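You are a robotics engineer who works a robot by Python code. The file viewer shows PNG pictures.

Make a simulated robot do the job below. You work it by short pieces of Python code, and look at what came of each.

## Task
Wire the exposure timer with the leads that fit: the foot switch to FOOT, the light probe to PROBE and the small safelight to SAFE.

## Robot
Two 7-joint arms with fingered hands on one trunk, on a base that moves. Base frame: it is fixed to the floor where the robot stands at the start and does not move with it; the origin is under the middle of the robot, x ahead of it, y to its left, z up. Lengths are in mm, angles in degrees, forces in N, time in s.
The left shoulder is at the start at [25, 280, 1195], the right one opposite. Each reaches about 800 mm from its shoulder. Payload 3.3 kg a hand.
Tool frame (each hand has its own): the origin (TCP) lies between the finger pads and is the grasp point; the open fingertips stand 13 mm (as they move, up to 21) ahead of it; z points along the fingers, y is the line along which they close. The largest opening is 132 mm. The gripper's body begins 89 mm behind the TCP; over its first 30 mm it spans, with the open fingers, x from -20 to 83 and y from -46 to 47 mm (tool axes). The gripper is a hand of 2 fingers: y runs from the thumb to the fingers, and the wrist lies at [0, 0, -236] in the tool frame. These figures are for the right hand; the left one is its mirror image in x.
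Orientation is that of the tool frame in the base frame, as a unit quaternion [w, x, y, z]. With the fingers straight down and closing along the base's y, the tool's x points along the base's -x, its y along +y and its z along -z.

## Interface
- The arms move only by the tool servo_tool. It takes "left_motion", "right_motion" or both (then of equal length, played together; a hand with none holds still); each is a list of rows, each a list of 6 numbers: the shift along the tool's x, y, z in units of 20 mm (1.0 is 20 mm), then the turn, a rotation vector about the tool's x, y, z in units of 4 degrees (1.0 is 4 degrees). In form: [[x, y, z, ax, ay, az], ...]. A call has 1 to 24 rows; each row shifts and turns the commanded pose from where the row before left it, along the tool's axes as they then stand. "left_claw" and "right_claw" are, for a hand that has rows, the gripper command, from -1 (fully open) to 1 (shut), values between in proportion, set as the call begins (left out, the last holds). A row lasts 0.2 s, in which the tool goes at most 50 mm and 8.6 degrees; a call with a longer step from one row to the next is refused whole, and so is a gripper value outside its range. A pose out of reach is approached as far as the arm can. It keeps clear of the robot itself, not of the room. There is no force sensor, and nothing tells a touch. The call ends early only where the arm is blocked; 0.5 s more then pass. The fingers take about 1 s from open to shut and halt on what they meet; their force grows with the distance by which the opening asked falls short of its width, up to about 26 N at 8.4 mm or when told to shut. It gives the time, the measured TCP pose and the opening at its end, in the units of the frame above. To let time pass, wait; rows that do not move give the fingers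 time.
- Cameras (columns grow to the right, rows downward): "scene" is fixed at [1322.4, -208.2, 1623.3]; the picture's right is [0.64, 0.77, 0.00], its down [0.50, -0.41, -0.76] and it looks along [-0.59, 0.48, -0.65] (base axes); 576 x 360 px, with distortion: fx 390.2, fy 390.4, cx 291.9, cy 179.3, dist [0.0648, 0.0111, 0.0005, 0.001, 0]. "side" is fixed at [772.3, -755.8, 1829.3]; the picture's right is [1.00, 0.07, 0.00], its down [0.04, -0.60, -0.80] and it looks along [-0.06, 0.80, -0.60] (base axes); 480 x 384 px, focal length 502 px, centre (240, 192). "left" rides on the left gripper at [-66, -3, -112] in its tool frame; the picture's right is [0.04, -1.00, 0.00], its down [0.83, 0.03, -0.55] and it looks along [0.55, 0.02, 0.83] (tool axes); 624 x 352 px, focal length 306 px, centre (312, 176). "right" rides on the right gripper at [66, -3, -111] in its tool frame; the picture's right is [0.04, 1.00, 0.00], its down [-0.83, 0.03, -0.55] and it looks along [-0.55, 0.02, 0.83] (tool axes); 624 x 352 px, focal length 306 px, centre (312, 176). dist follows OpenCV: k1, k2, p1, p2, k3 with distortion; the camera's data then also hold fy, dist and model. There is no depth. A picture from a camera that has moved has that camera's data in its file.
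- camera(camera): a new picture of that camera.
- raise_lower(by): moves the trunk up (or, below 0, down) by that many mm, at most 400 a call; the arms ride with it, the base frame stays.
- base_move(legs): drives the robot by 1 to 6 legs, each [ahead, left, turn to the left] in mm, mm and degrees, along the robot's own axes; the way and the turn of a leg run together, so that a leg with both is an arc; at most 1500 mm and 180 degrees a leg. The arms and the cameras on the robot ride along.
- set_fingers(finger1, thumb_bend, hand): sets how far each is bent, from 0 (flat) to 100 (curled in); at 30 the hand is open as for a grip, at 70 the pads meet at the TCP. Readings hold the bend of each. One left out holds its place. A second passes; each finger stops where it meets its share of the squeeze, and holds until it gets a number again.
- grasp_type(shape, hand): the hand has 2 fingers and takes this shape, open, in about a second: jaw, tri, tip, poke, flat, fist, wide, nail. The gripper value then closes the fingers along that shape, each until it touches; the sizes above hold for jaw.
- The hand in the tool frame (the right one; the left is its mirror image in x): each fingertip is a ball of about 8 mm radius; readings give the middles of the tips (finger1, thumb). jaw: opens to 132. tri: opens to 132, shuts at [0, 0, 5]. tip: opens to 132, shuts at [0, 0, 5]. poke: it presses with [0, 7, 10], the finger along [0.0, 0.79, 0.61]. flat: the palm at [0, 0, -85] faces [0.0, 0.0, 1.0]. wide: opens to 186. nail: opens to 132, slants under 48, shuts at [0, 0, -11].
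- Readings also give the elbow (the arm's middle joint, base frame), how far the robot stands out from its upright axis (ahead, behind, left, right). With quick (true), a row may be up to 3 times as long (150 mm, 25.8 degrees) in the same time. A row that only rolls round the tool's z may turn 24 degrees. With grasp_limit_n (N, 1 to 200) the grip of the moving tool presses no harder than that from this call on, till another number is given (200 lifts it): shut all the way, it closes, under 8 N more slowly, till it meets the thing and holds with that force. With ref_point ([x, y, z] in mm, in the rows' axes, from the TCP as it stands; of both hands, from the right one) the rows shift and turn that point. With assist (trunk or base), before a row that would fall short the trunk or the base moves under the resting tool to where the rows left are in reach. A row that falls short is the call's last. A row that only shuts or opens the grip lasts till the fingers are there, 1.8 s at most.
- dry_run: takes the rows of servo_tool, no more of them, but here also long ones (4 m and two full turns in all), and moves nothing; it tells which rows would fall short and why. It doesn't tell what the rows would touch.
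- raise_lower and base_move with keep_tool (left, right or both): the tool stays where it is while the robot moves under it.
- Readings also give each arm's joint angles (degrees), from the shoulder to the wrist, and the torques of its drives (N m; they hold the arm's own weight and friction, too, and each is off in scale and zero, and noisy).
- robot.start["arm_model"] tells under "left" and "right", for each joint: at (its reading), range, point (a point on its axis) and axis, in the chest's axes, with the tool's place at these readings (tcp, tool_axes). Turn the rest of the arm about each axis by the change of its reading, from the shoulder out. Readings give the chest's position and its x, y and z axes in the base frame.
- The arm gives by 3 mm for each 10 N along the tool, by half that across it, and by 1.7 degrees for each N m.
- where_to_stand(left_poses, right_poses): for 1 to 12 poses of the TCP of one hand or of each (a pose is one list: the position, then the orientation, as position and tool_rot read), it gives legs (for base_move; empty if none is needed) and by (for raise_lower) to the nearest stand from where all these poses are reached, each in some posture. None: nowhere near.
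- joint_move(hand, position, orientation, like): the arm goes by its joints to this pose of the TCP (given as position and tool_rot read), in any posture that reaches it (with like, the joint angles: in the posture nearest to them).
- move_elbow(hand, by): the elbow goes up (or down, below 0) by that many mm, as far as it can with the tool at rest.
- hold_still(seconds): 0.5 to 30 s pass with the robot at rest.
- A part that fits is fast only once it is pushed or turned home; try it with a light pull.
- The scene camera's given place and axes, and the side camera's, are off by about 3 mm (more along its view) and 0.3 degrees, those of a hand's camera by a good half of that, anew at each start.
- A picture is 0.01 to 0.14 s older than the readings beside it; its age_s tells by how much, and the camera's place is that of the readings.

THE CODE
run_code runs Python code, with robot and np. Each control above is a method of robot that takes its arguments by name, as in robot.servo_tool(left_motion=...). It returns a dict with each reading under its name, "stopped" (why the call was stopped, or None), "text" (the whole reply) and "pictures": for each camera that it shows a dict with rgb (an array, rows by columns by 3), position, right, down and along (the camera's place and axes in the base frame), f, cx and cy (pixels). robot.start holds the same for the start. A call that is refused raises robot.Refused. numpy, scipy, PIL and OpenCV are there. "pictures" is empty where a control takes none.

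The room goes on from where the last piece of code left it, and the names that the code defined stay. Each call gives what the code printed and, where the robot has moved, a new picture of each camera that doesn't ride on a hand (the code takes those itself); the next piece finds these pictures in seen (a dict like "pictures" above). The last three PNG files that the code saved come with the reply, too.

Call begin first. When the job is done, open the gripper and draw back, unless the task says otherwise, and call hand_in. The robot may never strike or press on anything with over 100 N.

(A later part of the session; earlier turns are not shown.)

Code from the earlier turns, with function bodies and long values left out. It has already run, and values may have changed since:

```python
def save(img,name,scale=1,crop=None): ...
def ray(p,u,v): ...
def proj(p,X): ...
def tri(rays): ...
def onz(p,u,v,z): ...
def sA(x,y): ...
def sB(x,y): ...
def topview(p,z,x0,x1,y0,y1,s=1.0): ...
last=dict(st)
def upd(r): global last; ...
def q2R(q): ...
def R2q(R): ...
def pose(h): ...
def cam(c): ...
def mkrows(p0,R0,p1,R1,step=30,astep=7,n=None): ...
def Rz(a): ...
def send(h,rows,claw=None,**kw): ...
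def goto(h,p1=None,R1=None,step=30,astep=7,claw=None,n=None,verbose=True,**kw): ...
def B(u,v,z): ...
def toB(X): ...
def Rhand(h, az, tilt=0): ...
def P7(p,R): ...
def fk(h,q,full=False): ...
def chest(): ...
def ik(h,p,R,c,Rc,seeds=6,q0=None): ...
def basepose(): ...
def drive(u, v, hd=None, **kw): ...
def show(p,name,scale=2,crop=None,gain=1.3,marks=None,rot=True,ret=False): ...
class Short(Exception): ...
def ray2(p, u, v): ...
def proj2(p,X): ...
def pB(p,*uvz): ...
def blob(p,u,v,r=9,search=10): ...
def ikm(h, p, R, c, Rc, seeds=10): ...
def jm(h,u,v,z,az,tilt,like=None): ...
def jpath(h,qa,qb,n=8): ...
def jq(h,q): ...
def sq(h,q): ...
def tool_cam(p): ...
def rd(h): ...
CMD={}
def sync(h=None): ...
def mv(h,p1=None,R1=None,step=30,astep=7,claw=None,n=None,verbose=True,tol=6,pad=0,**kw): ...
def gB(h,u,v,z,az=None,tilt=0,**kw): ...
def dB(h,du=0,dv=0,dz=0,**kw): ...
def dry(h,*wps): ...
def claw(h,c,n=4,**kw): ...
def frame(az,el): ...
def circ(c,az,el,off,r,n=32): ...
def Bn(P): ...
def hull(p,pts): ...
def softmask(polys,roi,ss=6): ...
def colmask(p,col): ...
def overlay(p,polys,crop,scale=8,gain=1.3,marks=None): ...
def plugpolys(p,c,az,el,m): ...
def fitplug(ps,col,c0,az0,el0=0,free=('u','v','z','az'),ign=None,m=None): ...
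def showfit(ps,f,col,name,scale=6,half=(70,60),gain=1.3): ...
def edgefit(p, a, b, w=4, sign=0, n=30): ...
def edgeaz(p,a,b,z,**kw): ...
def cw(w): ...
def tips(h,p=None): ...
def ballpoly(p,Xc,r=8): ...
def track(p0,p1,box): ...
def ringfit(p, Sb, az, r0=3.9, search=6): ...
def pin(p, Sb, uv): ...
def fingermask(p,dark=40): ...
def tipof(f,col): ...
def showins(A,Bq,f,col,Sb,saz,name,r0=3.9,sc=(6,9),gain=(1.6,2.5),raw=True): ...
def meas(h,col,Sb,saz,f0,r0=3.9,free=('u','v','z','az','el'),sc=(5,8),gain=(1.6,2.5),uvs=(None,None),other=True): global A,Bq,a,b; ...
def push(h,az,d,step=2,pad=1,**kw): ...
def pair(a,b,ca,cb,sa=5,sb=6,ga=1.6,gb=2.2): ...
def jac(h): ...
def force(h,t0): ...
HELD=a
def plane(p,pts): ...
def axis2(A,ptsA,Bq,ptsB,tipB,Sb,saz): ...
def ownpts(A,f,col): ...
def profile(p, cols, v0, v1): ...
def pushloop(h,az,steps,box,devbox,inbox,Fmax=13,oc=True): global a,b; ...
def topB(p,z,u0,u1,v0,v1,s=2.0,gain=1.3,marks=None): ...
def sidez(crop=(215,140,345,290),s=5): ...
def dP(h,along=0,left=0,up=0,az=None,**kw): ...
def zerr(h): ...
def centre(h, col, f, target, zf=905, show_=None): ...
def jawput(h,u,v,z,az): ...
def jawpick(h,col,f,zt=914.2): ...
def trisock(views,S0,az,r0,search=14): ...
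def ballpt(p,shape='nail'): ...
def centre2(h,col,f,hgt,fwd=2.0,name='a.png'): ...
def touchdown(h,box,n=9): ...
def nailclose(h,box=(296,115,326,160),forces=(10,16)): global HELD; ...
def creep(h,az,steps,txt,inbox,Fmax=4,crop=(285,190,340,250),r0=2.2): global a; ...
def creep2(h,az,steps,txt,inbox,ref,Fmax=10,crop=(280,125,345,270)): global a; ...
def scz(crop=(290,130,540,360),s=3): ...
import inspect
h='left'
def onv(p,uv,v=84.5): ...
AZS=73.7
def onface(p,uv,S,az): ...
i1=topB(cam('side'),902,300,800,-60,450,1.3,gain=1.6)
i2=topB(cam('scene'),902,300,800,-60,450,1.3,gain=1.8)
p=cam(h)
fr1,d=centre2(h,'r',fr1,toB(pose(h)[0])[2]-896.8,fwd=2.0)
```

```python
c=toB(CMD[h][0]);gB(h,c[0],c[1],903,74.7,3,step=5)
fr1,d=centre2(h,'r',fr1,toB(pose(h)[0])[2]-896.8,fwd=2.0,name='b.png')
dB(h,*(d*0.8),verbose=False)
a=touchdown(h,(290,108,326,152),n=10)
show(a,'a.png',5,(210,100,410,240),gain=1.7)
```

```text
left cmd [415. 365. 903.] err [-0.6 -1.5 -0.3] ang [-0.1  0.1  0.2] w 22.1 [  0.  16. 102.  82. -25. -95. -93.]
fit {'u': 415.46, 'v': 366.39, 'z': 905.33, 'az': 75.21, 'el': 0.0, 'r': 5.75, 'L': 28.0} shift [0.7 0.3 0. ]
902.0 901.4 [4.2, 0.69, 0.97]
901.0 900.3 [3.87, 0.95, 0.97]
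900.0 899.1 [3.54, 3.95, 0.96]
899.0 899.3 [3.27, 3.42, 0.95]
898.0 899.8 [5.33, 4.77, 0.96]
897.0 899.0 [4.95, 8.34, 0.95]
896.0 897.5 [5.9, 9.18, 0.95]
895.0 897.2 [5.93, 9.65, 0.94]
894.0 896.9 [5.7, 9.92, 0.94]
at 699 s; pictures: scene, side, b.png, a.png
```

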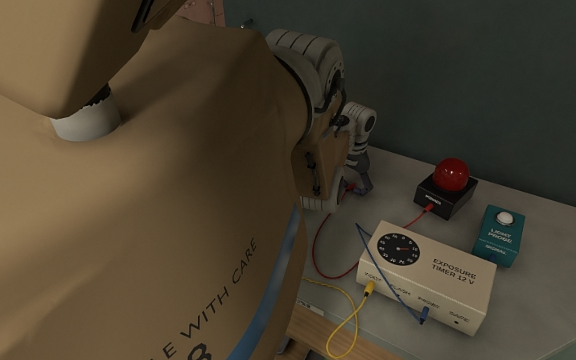

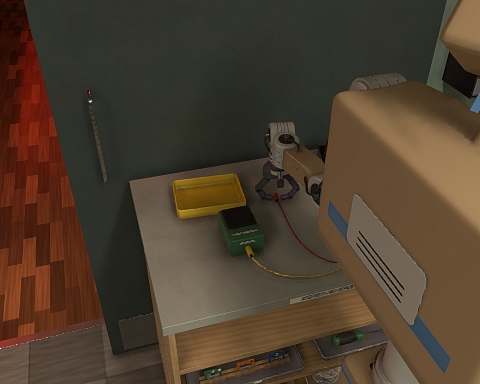

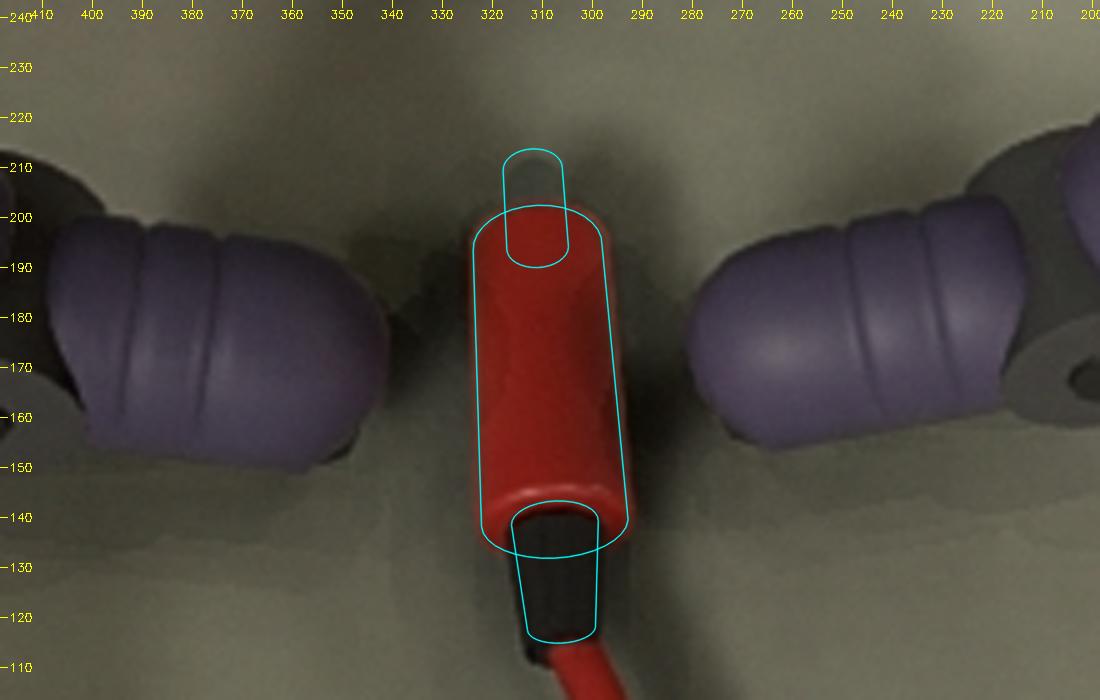

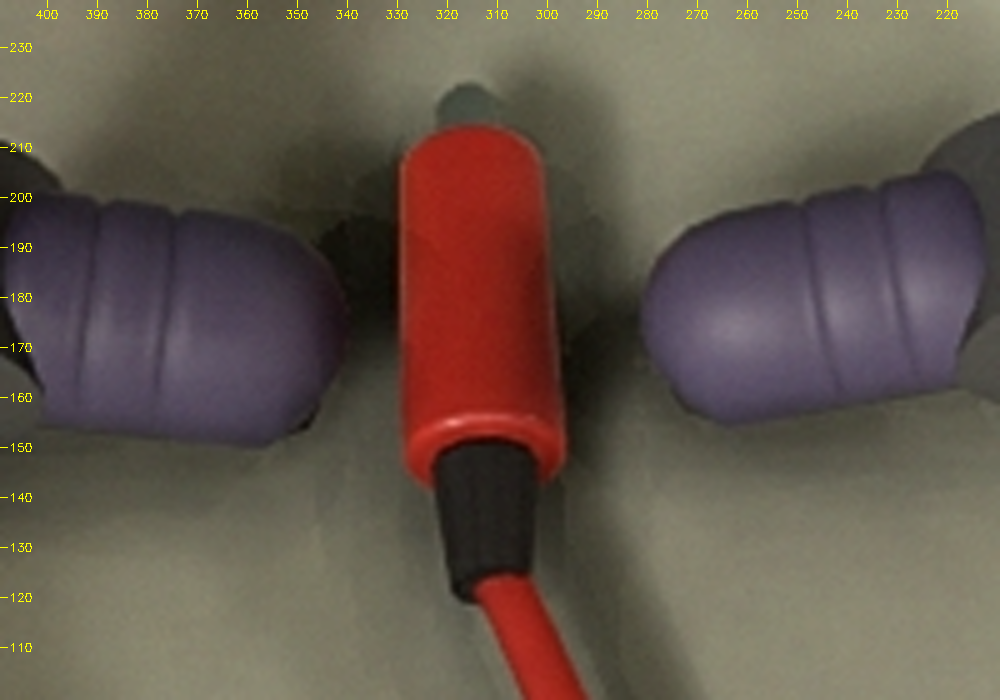

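```python
dP(h,1.0,0.8,2.0,az=74.7,verbose=False)
nailclose(h,box=(295,116,330,160))
```

```text
left w 8.8 [[-0.5, 10.4, -11.4], [-0.9, -12.0, -12.3]] [73.0, 57.0]
closing [-5.64, 0.87, 0.87]
lift [0.17, -0.67, 0.97] 8.1
left w 6.2 [[0.0, 9.6, -11.6], [0.8, -11.7, -12.1]] [74.0, 58.0]
10 [0.92, -0.29, 0.98]
left w 5.7 [[0.0, 9.6, -11.6], [0.8, -11.7, -12.1]] [74.0, 58.0]
16 [1.63, -0.68, 0.96]
lift2 [1.73, -0.74, 0.96] 5.7
at 706 s; pictures: scene, side, a.png
```

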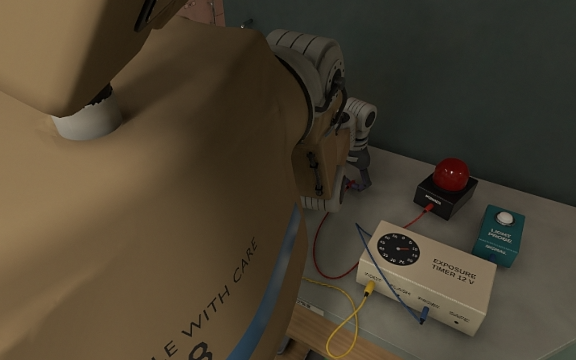

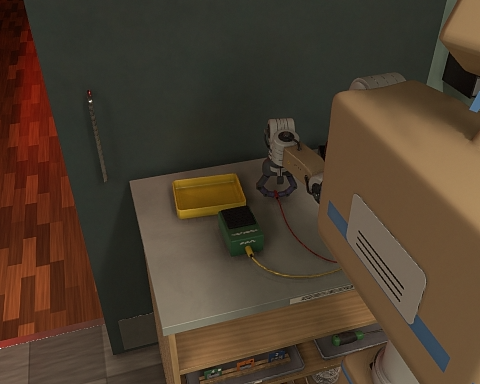

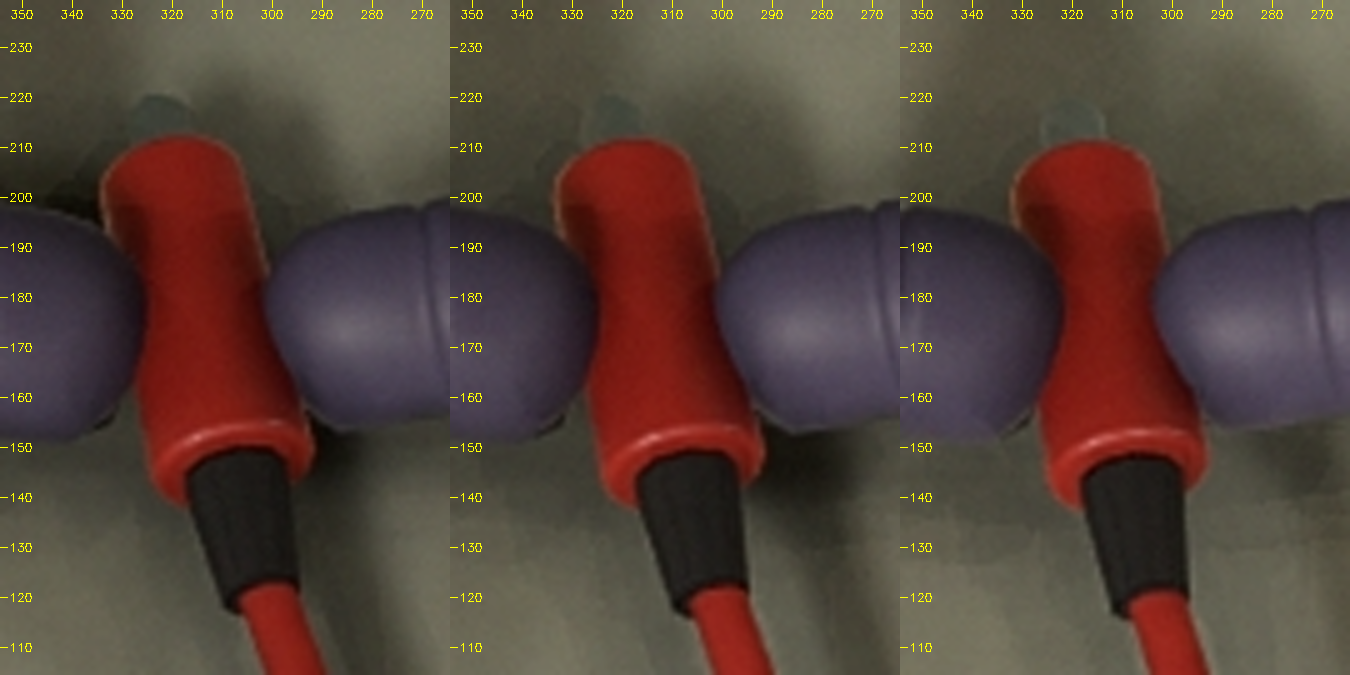

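```python
gB(h,425,345,965,76,4,step=10)
upd(robot.raise_lower(by=55,keep_tool='left'));print(last['stopped'],last['chest position'])
upd(robot.hold_still(seconds=0.5));sync()
print(toB(pose(h)[0]),last['left_joint angles'],last['left_width'])
a=cam(h);print(track(HELD,a,(292,116,328,160)));show(a,'a.png',2,gain=1.5)
dry(h,(450,300,1000,78,10),(530,240,1035,80,22),(640,170,1040,82,32),(700,90,1020,86,22),(740,25,1000,88,10),(749,25,918,88,3),(749,72,918,88,3))
dry(h,(450,300,1000,78,10),(500,200,1035,80,28),(600,110,1040,80,36),(690,30,1020,84,22),(740,10,980,88,8),(749,25,918,88,3))
```

```text
left cmd [425. 345. 965.] err [ 0.4 -1.  -0.1] ang [-0.2  0.4 -0.1] w 5.6 [   7.   14.  105.  100.  -26. -110.  -96.]
None [1060.6, -171.8, 1459.6]
[425.7 344.4 965. ] [2.7, 11.0, 102.3, 90.5, -25.2, -98.0, -92.4] 5.6
[0.29, -0.2, 0.92]
14 every row is in reach
left fingertips at the last pose, as now bent (base frame): [[1231.0, 288.0, 930.0], [1210.0, 281.0, 931.0]]
14 left hand would fall short: row 4, 5, 6, 7, 8, 9, 10 (row 4: the arm would meet the robot's body; short by 15.0 mm and 2.0 degrees; another posture of the arm reaches the last pose; with assist the robot looks for a place from which the rows are in reach)
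left fingertips at the last pose, as now bent (base frame): [[1247.0, 245.0, 930.0], [1227.0, 237.0, 930.0]]
at 710 s; pictures: scene, side, a.png
```

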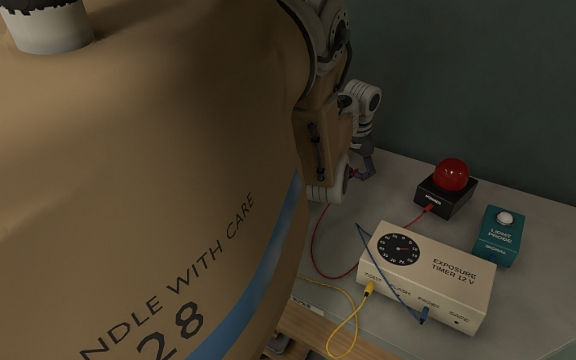

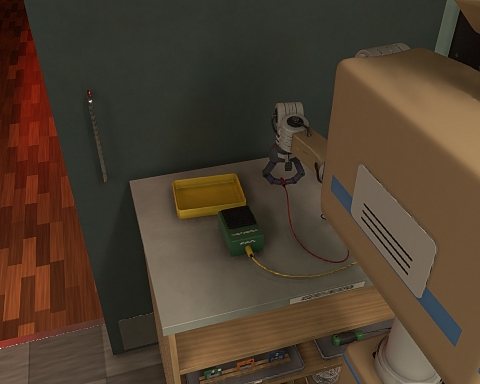

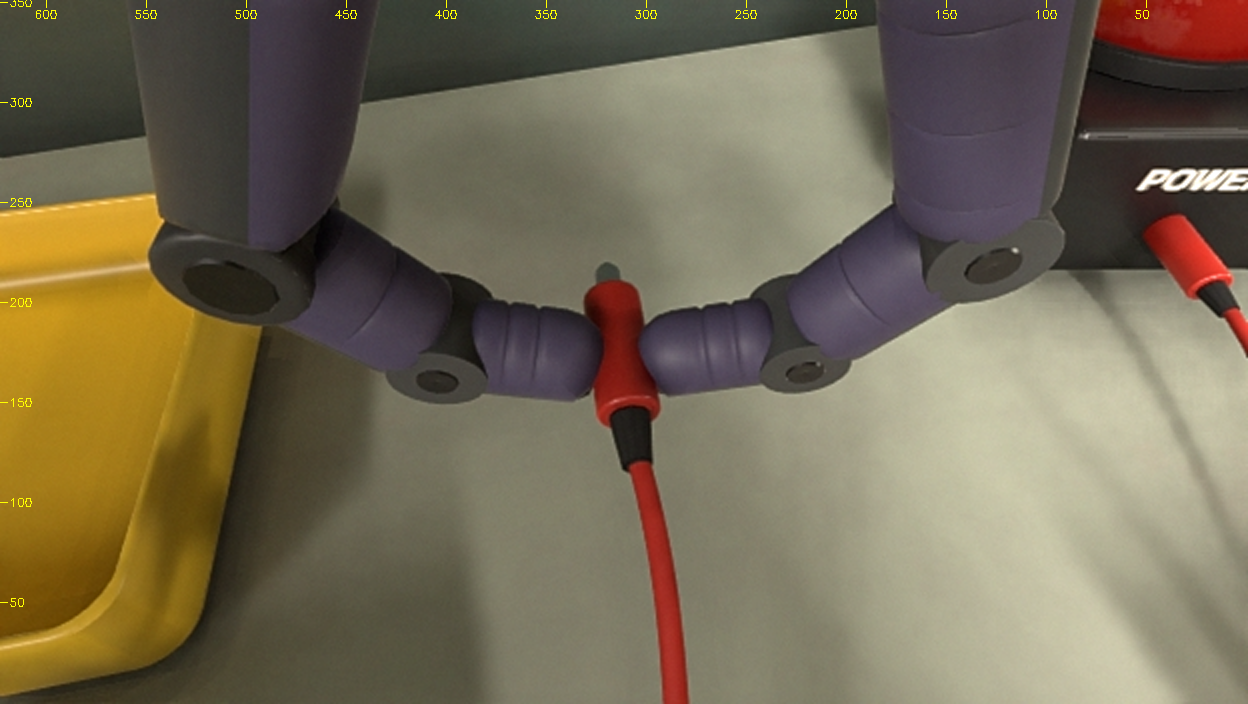

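```python
gB(h,450,300,1000,78,10,step=10)
gB(h,530,240,1035,80,22,step=10);i1=scz((280,150,520,360),3)
a=cam(h);print(track(HELD,a,(292,116,328,160)))
gB(h,585,205,1040,81,27,step=10);i2=scz((280,150,520,360),3)
a=cam(h);print(track(HELD,a,(292,116,328,160)));show(a,'a.png',2,gain=1.3)
save(np.hstack([i1,i2]),'b.png')
```

```text
left cmd [ 450.  300. 1000.] err [ 0.1 -1.5  0.9] ang [ 0.1 -0.1 -0. ] w 5.6 [  11.   -1.  106.  113.  -26. -101.  -95.]
left cmd [ 530.  240. 1035.] err [-0.7 -1.7  0.4] ang [ 0.3 -0.5 -0.1] w 5.4 [-26.  -9.  46. 134.  20. -90. -74.]
[1.85, -0.57, 0.92]
left cmd [ 585.  205. 1040.] err [ 0.4 -0.7  0.6] ang [ 0.1 -0.4 -0. ] w 5.3 [-38.  18.  20. 135.  -2. -94. -11.]
[2.43, -0.58, 0.85]
at 717 s; pictures: scene, side, a.png, b.png
```

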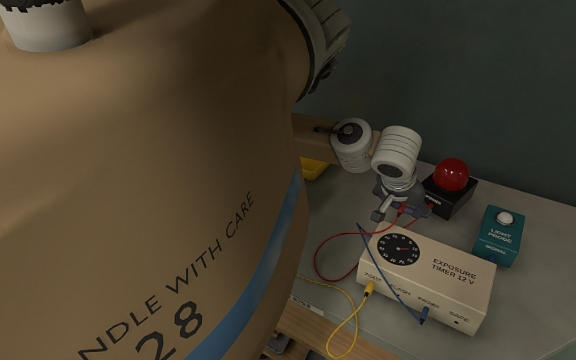

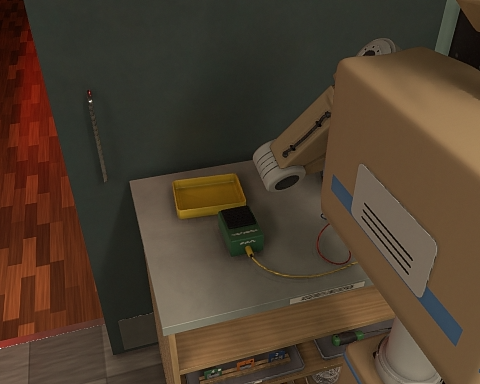

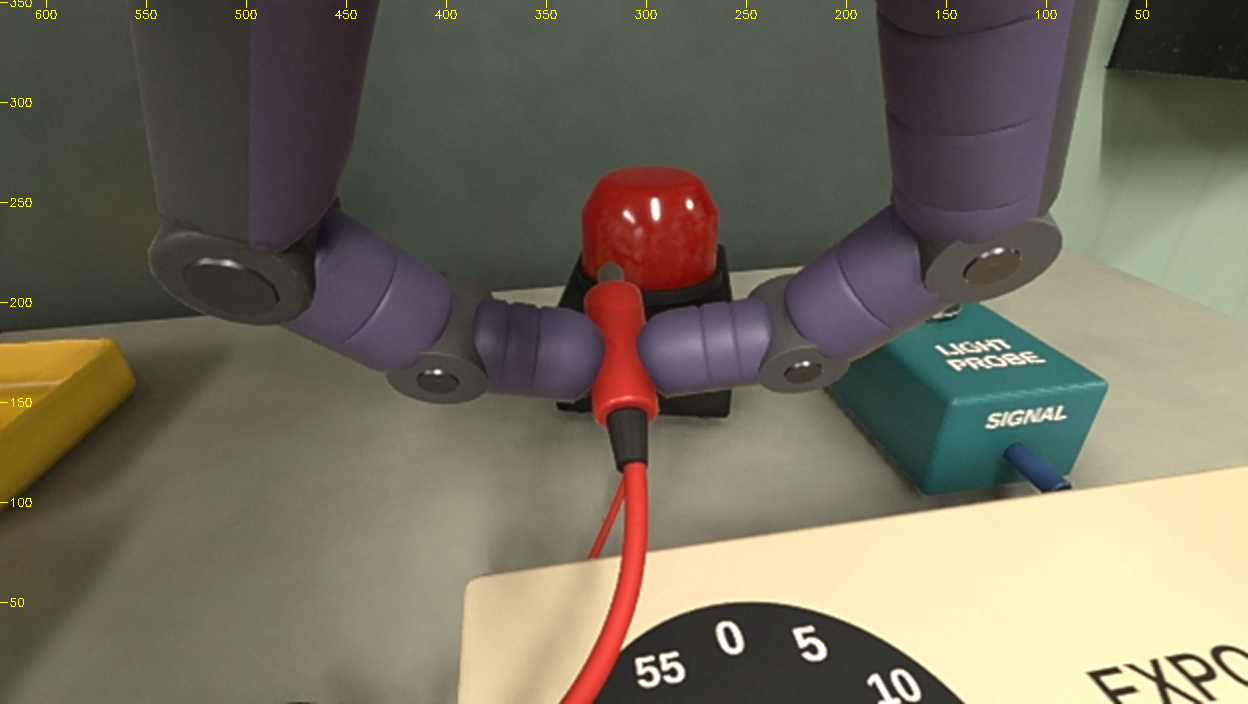

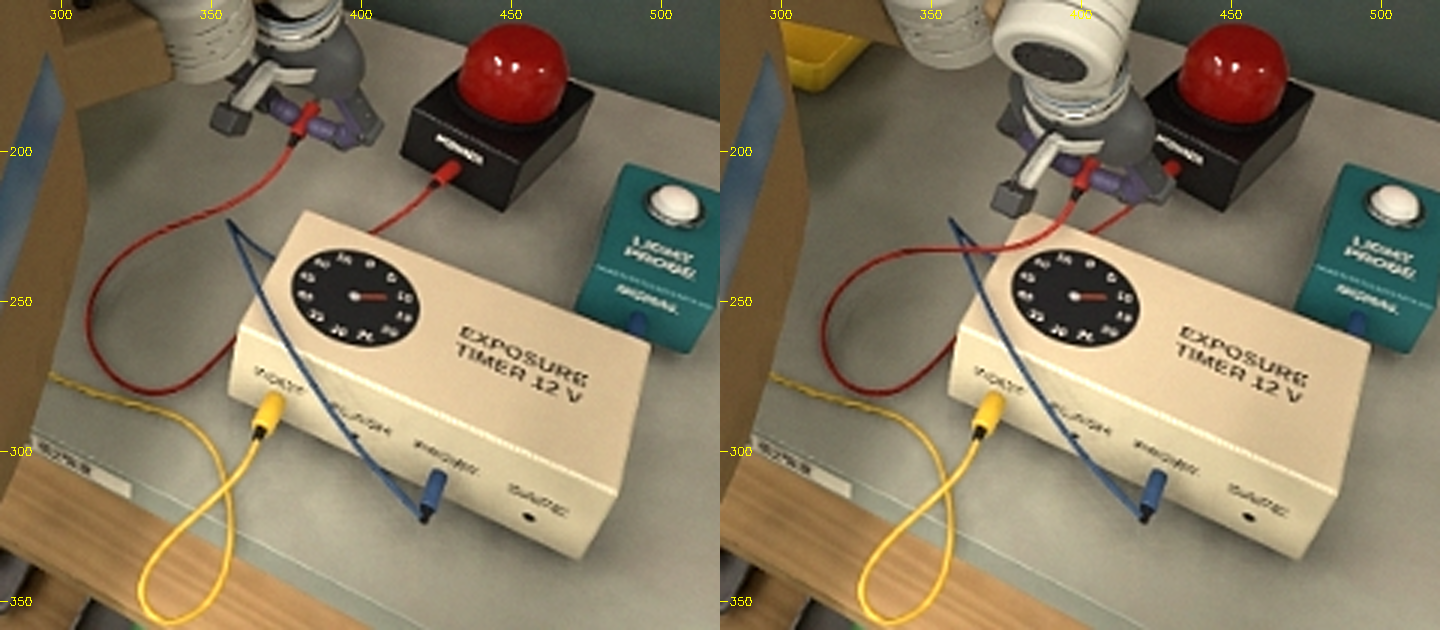

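```python
print(toB(last['left_elbow']))
dry(h,(640,160,1040,82,32),(690,90,1025,86,22),(720,20,1005,88,12),(749,15,925,88,3))
gB(h,640,160,1040,82,32,step=10);i1=scz((280,150,520,360),3)
a=cam(h);print(track(HELD,a,(292,116,328,160)),toB(last['left_elbow']))
gB(h,690,90,1025,86,22,step=10);i2=scz((280,150,520,360),3)
a=cam(h);print(track(HELD,a,(292,116,328,160)),toB(last['left_elbow']));show(a,'a.png',2,gain=1.3)
save(np.hstack([i1,i2]),'b.png')
```

```text
[ 297.3   78.1 1230.2]
8 every row is in reach
left fingertips at the last pose, as now bent (base frame): [[1251.0, 236.0, 937.0], [1231.0, 228.0, 938.0]]
left cmd [ 640.  160. 1040.] err [-1.3  1.   0.5] ang [-0.1 -0.3 -0.1] w 5.2 [ -24.   30.   -0.  131.  -16. -106.   20.]
[2.88, -0.39, 0.74] [ 368.   131.2 1220.5]
left cmd [ 690.   90. 1025.] err [-0.3 -0.4 -0.1] ang [ 0.3 -0.4  0.1] w 5.2 [  -9.   19.   -6.  123.  -13. -113.   16.]
[3.46, -1.2, 0.78] [ 429.7   73.2 1183.8]
at 722 s; pictures: scene, side, a.png, b.png
```

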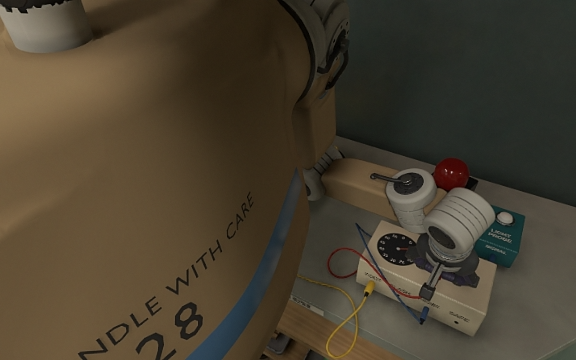

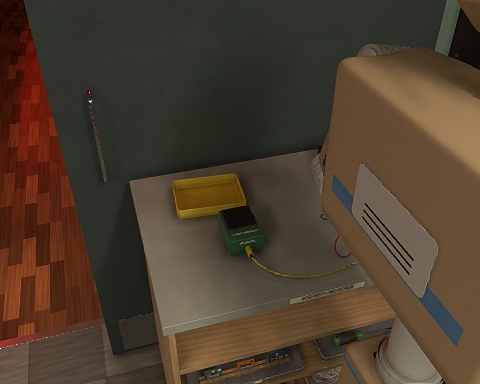

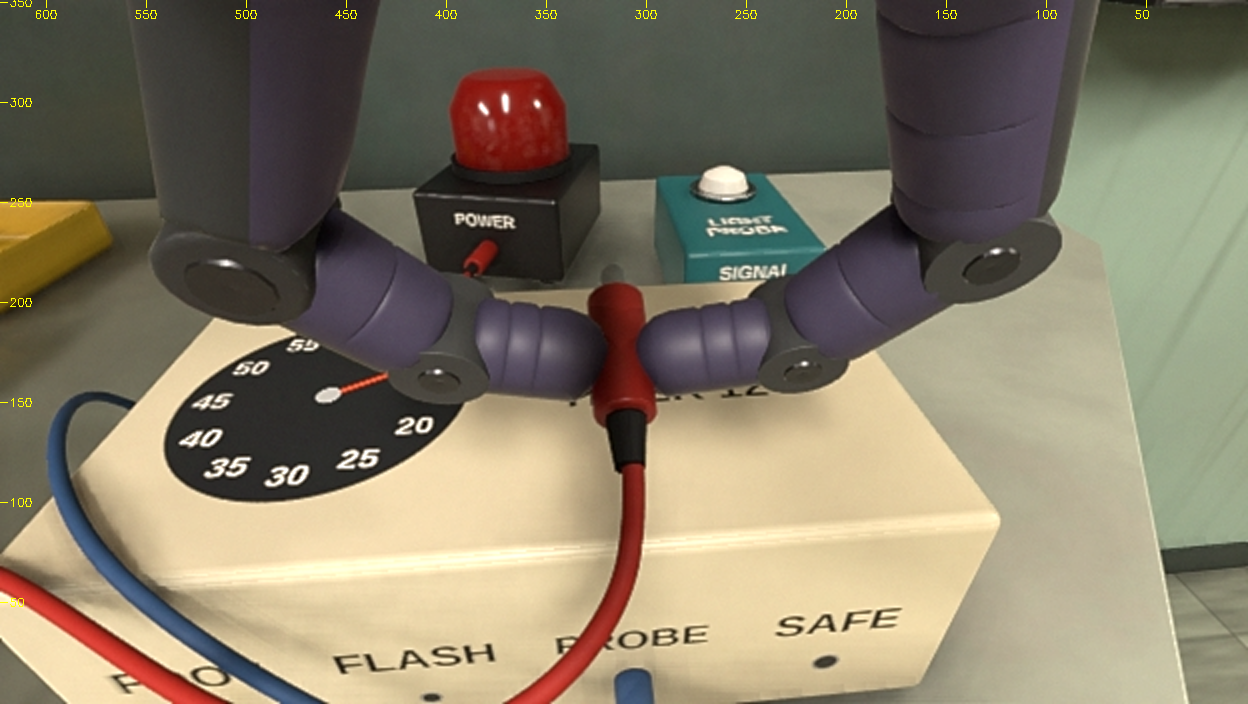

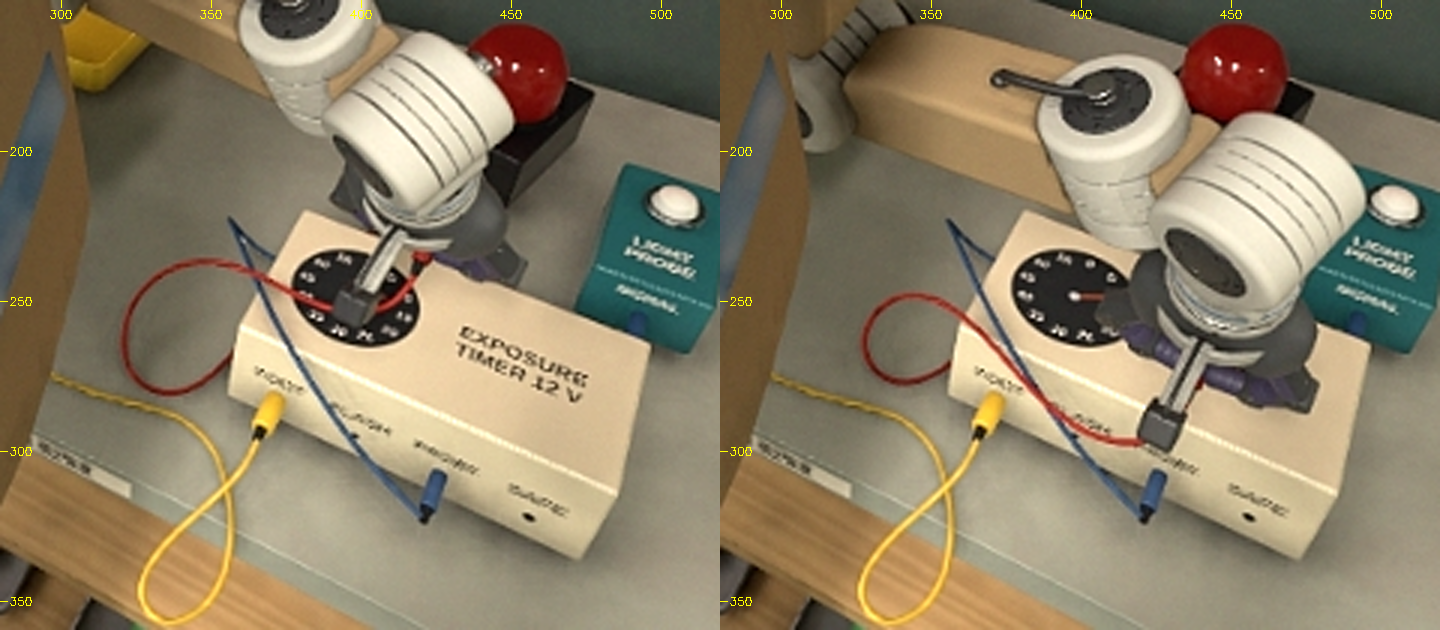

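```python
gB(h,715,30,1005,88,12,step=8);i1=scz((280,170,520,360),3)
a=cam(h);print(track(HELD,a,(292,116,328,160)),toB(last['left_elbow']))
gB(h,735,15,965,88,6,step=8);i2=scz((280,170,520,360),3)
a=cam(h);print(track(HELD,a,(292,116,328,160)),toB(last['left_elbow']));show(a,'a.png',2,gain=1.3)
save(np.hstack([i1,i2]),'b.png')
```

```text
left cmd [ 715.   30. 1005.] err [ 0.6 -1.4  1.8] ang [ 0.4 -0.1 -0.1] w 5.1 [  -4.    9.   -6.  116.  -10. -112.   13.]
[3.54, -0.53, 0.73] [ 452.7   28.5 1172.5]
left cmd [735.  15. 965.] err [0.8 0.3 2. ] ang [ 0.4 -0.3 -0.1] w 4.6 [  -2.    5.   -2.  106.   -8. -103.    7.]
[3.69, -1.27, 0.82] [ 460.1    5.3 1170.1]
at 727 s; pictures: scene, side, a.png, b.png
```

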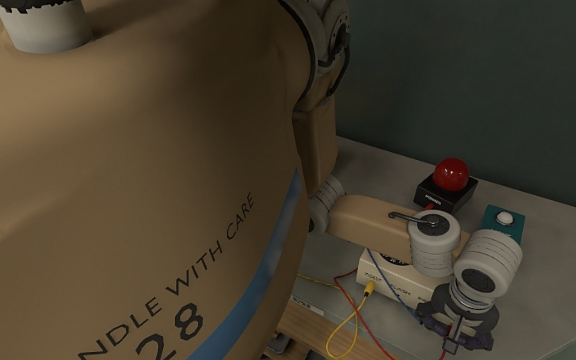

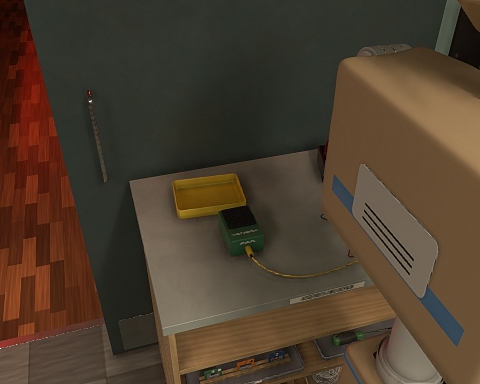

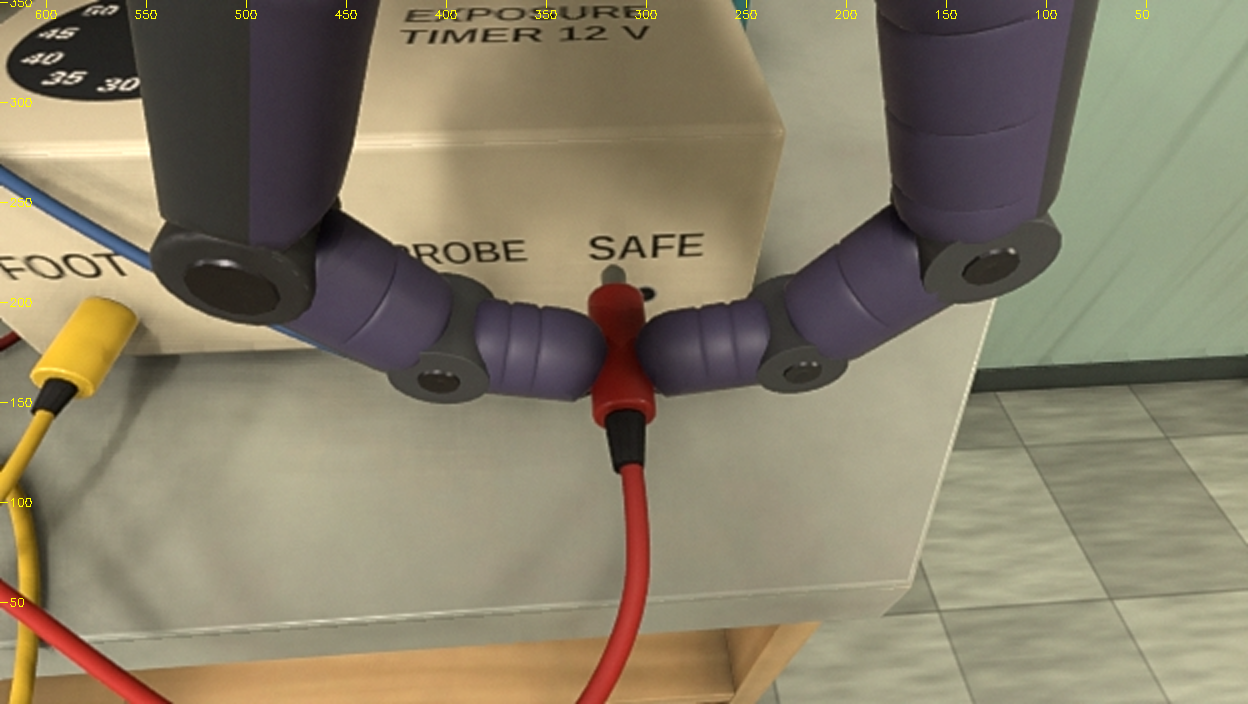

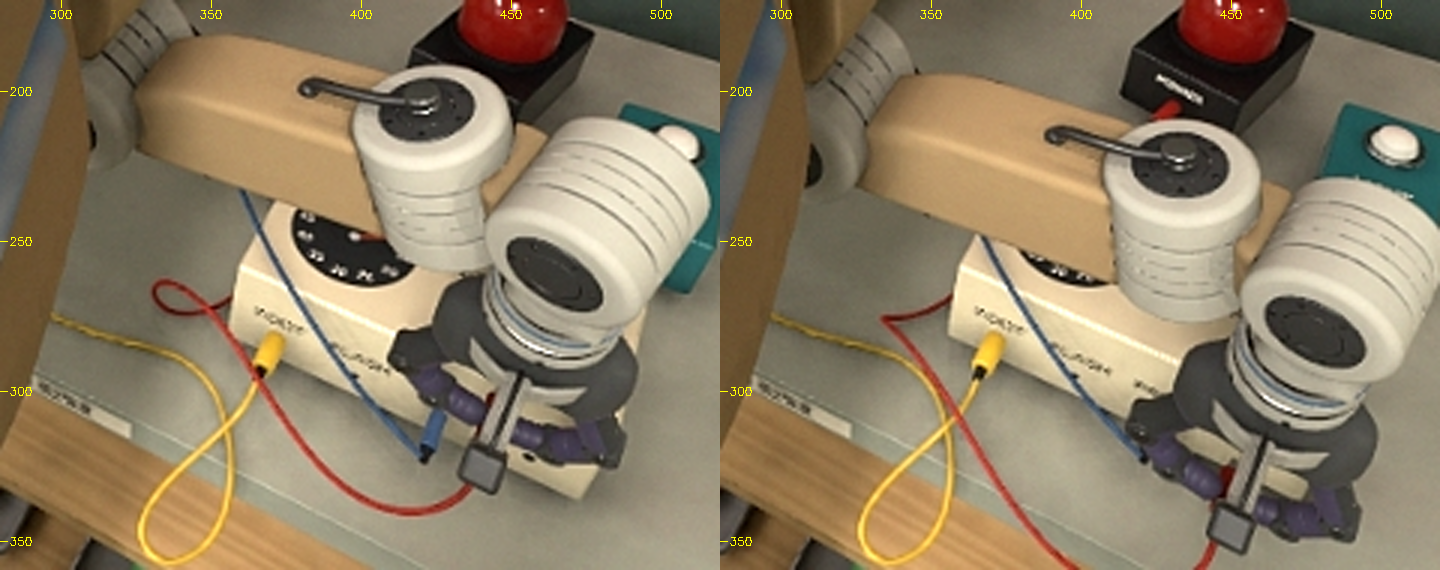

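```python
P0,R0=a['tcp'],a['R']
def intool(p,uv,x):
    o,d=ray2(p,*uv);o=p['R'].T@(o-p['tcp']);d=p['R'].T@d;return o+d*(x-o[0])/d[0]
for nm,uv in dict(DIP=(404,161),DIPouter=(429,163),DIPlow=(404,149),PIP=(508,208),PIPouter=(547,222),mid=(462,181),DIPr=(221,165),PIPr=(127,218)).items():
    print(nm,[intool(a,uv,x).round(1).tolist() for x in (-8,-10,-12)])
print('ball',intool(a,(333,175),0))
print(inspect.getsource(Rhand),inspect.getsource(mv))
show(a,'a.png',5,(290,130,560,260),gain=1.6)
```

```text
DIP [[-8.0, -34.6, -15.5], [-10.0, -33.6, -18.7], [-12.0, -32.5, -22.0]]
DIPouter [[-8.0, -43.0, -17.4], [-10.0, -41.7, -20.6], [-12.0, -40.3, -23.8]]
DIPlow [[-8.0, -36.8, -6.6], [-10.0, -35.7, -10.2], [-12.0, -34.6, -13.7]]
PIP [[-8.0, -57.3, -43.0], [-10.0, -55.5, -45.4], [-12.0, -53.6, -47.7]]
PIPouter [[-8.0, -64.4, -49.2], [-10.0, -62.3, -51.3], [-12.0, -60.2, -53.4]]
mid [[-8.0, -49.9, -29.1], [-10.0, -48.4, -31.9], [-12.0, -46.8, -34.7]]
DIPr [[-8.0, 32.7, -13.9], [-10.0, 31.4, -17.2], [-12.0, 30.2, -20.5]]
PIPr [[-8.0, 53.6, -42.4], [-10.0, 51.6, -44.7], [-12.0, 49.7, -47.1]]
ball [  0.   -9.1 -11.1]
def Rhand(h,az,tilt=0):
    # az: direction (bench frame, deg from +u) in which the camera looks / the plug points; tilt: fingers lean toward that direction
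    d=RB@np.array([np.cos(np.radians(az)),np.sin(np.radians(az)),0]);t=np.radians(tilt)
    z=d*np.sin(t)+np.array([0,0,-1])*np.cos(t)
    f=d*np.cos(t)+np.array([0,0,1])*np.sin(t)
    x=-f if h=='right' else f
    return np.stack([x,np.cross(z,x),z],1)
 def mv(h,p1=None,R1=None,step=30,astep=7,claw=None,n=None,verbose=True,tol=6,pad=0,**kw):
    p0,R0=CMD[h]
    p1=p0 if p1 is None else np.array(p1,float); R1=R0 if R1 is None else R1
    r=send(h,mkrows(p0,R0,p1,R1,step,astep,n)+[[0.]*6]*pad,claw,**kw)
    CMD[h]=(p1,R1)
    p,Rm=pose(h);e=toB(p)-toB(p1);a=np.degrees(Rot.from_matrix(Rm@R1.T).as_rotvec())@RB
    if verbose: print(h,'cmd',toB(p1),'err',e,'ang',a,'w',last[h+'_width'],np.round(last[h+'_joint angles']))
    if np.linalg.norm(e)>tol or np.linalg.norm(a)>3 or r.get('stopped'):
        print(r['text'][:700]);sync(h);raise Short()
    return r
at 727 s; pictures: a.png
```

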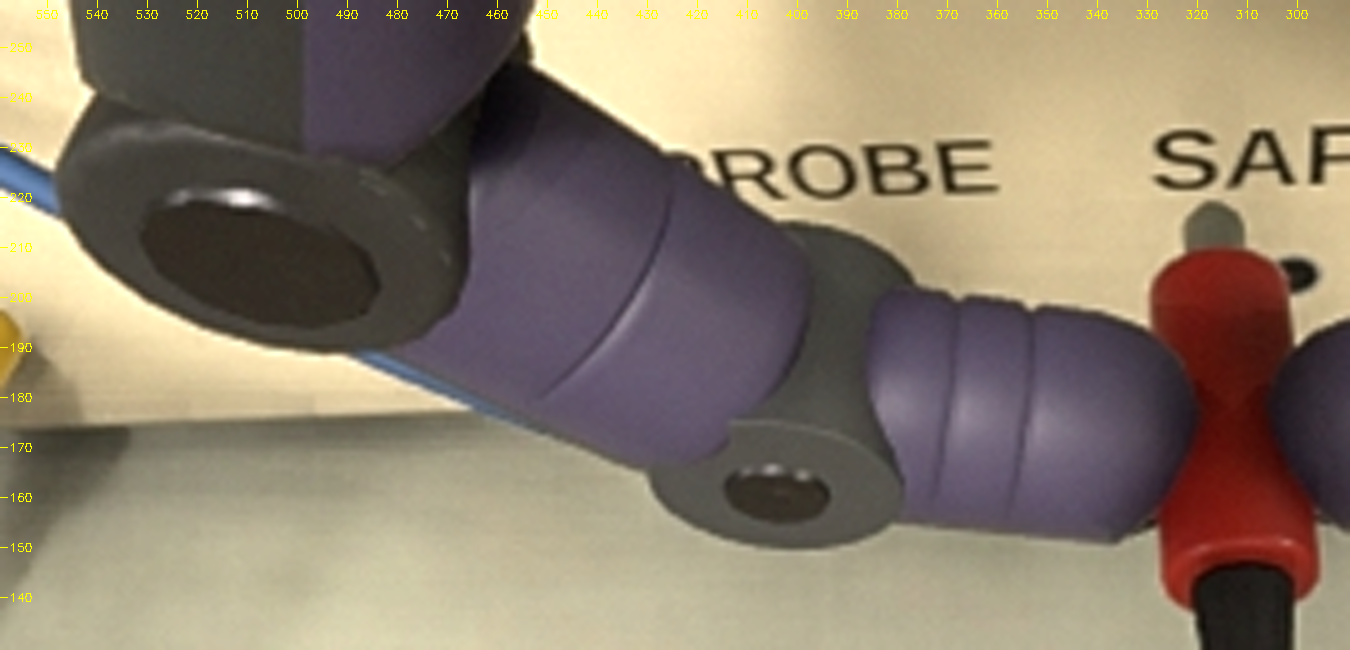

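```python
AZT=89.6;b0=a
gB(h,748,22,935,89,3,step=6,verbose=False);b1=cam(h)
gB(h,748,36,918,89,3,step=4);a=cam(h)
print(track(HELD,a,(292,116,328,160)))
RINGV=[0.2,1]
SS=trisock([b1,a],(748,84.5,926),AZT,3.55,search=8)
uv,s=ringfit(a,(748,84.5,926),AZT,3.55,10);print(uv,s,onv(a,uv),ballpt(a))
f=fitplug([a],'r',(748,39,ballpt(a)[2]-3.3),AZT,free=('u','v','az'));print(f,'tip',np.array([f['u'],f['v'],f['z']])+frame(f['az'],0)[0]*23.5)
show(a,'b.png',2,gain=1.3);show(a,'a.png',7,(275,110,355,270),gain=1.6)
```

```text
left cmd [748.  36. 918.] err [1.1 0.5 0.8] ang [ 0.4 -0.4  0.1] w 4.6 [  0.   3.   6.  93.  -9. -92.   1.]
[4.09, -1.77, 0.89]
[746.   91.9 918.6] [0.74, 0.74] [([320.5, 239.6], 0.96), ([319.7, 246.4], 0.92)]
[319.6 246.3] 0.9447975158691406 [745.2  84.5 924.7] [746.8  36.1 930.5]
{'u': 745.65, 'v': 37.38, 'z': 927.17, 'az': 90.15, 'el': 0.0, 'r': 5.75, 'L': 28.0} tip [745.6  60.9 927.2]
at 731 s; pictures: scene, side, b.png, a.png
```

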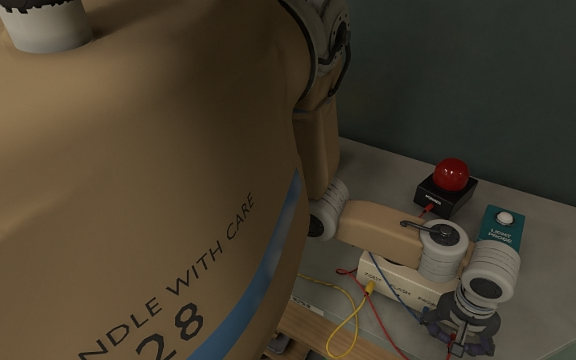

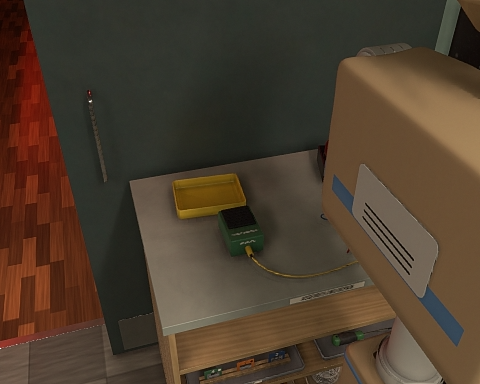

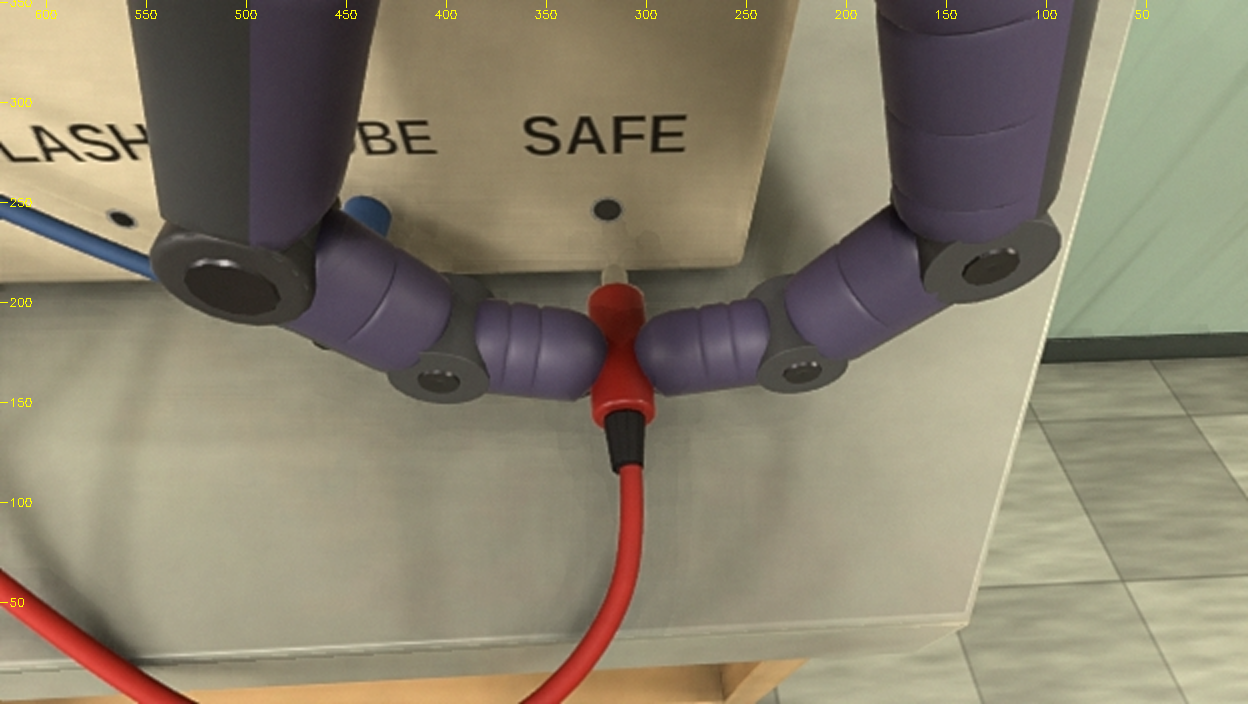

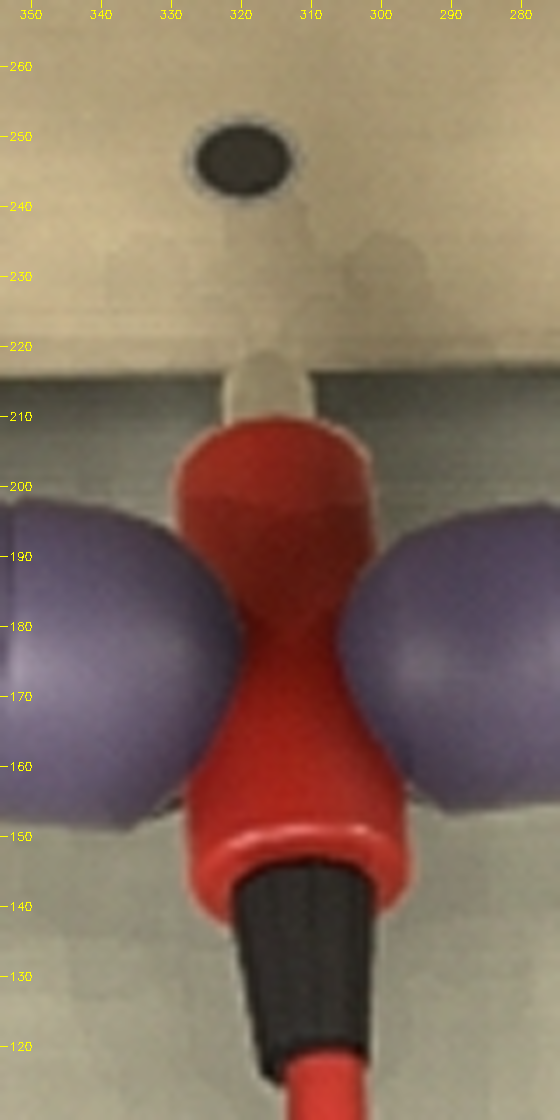

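```python
dB(h,-0.8,0,0,verbose=False)
push(h,AZT,13,step=3);a=cam(h)
uv,s=ringfit(a,(746,84.5,925),AZT,3.55,10);print(uv,s,onv(a,uv),ballpt(a))
tq0=np.array(last['left_joint torques']);a0=a
show(a,'b.png',2,gain=1.3);show(a,'a.png',8,(275,185,355,285),gain=1.6)
```

```text
left cmd [747.3  49.  918. ] err [ 1.1 -1.4  1.4] ang [ 0.3 -0.6  0. ] w 5.0 [  0.   3.   8.  92.  -9. -92.  -1.]
[318.5 228.4] 0.840414822101593 [747.   84.5 924.3] [748.6  48.9 930.3]
at 733 s; pictures: scene, side, b.png, a.png
```

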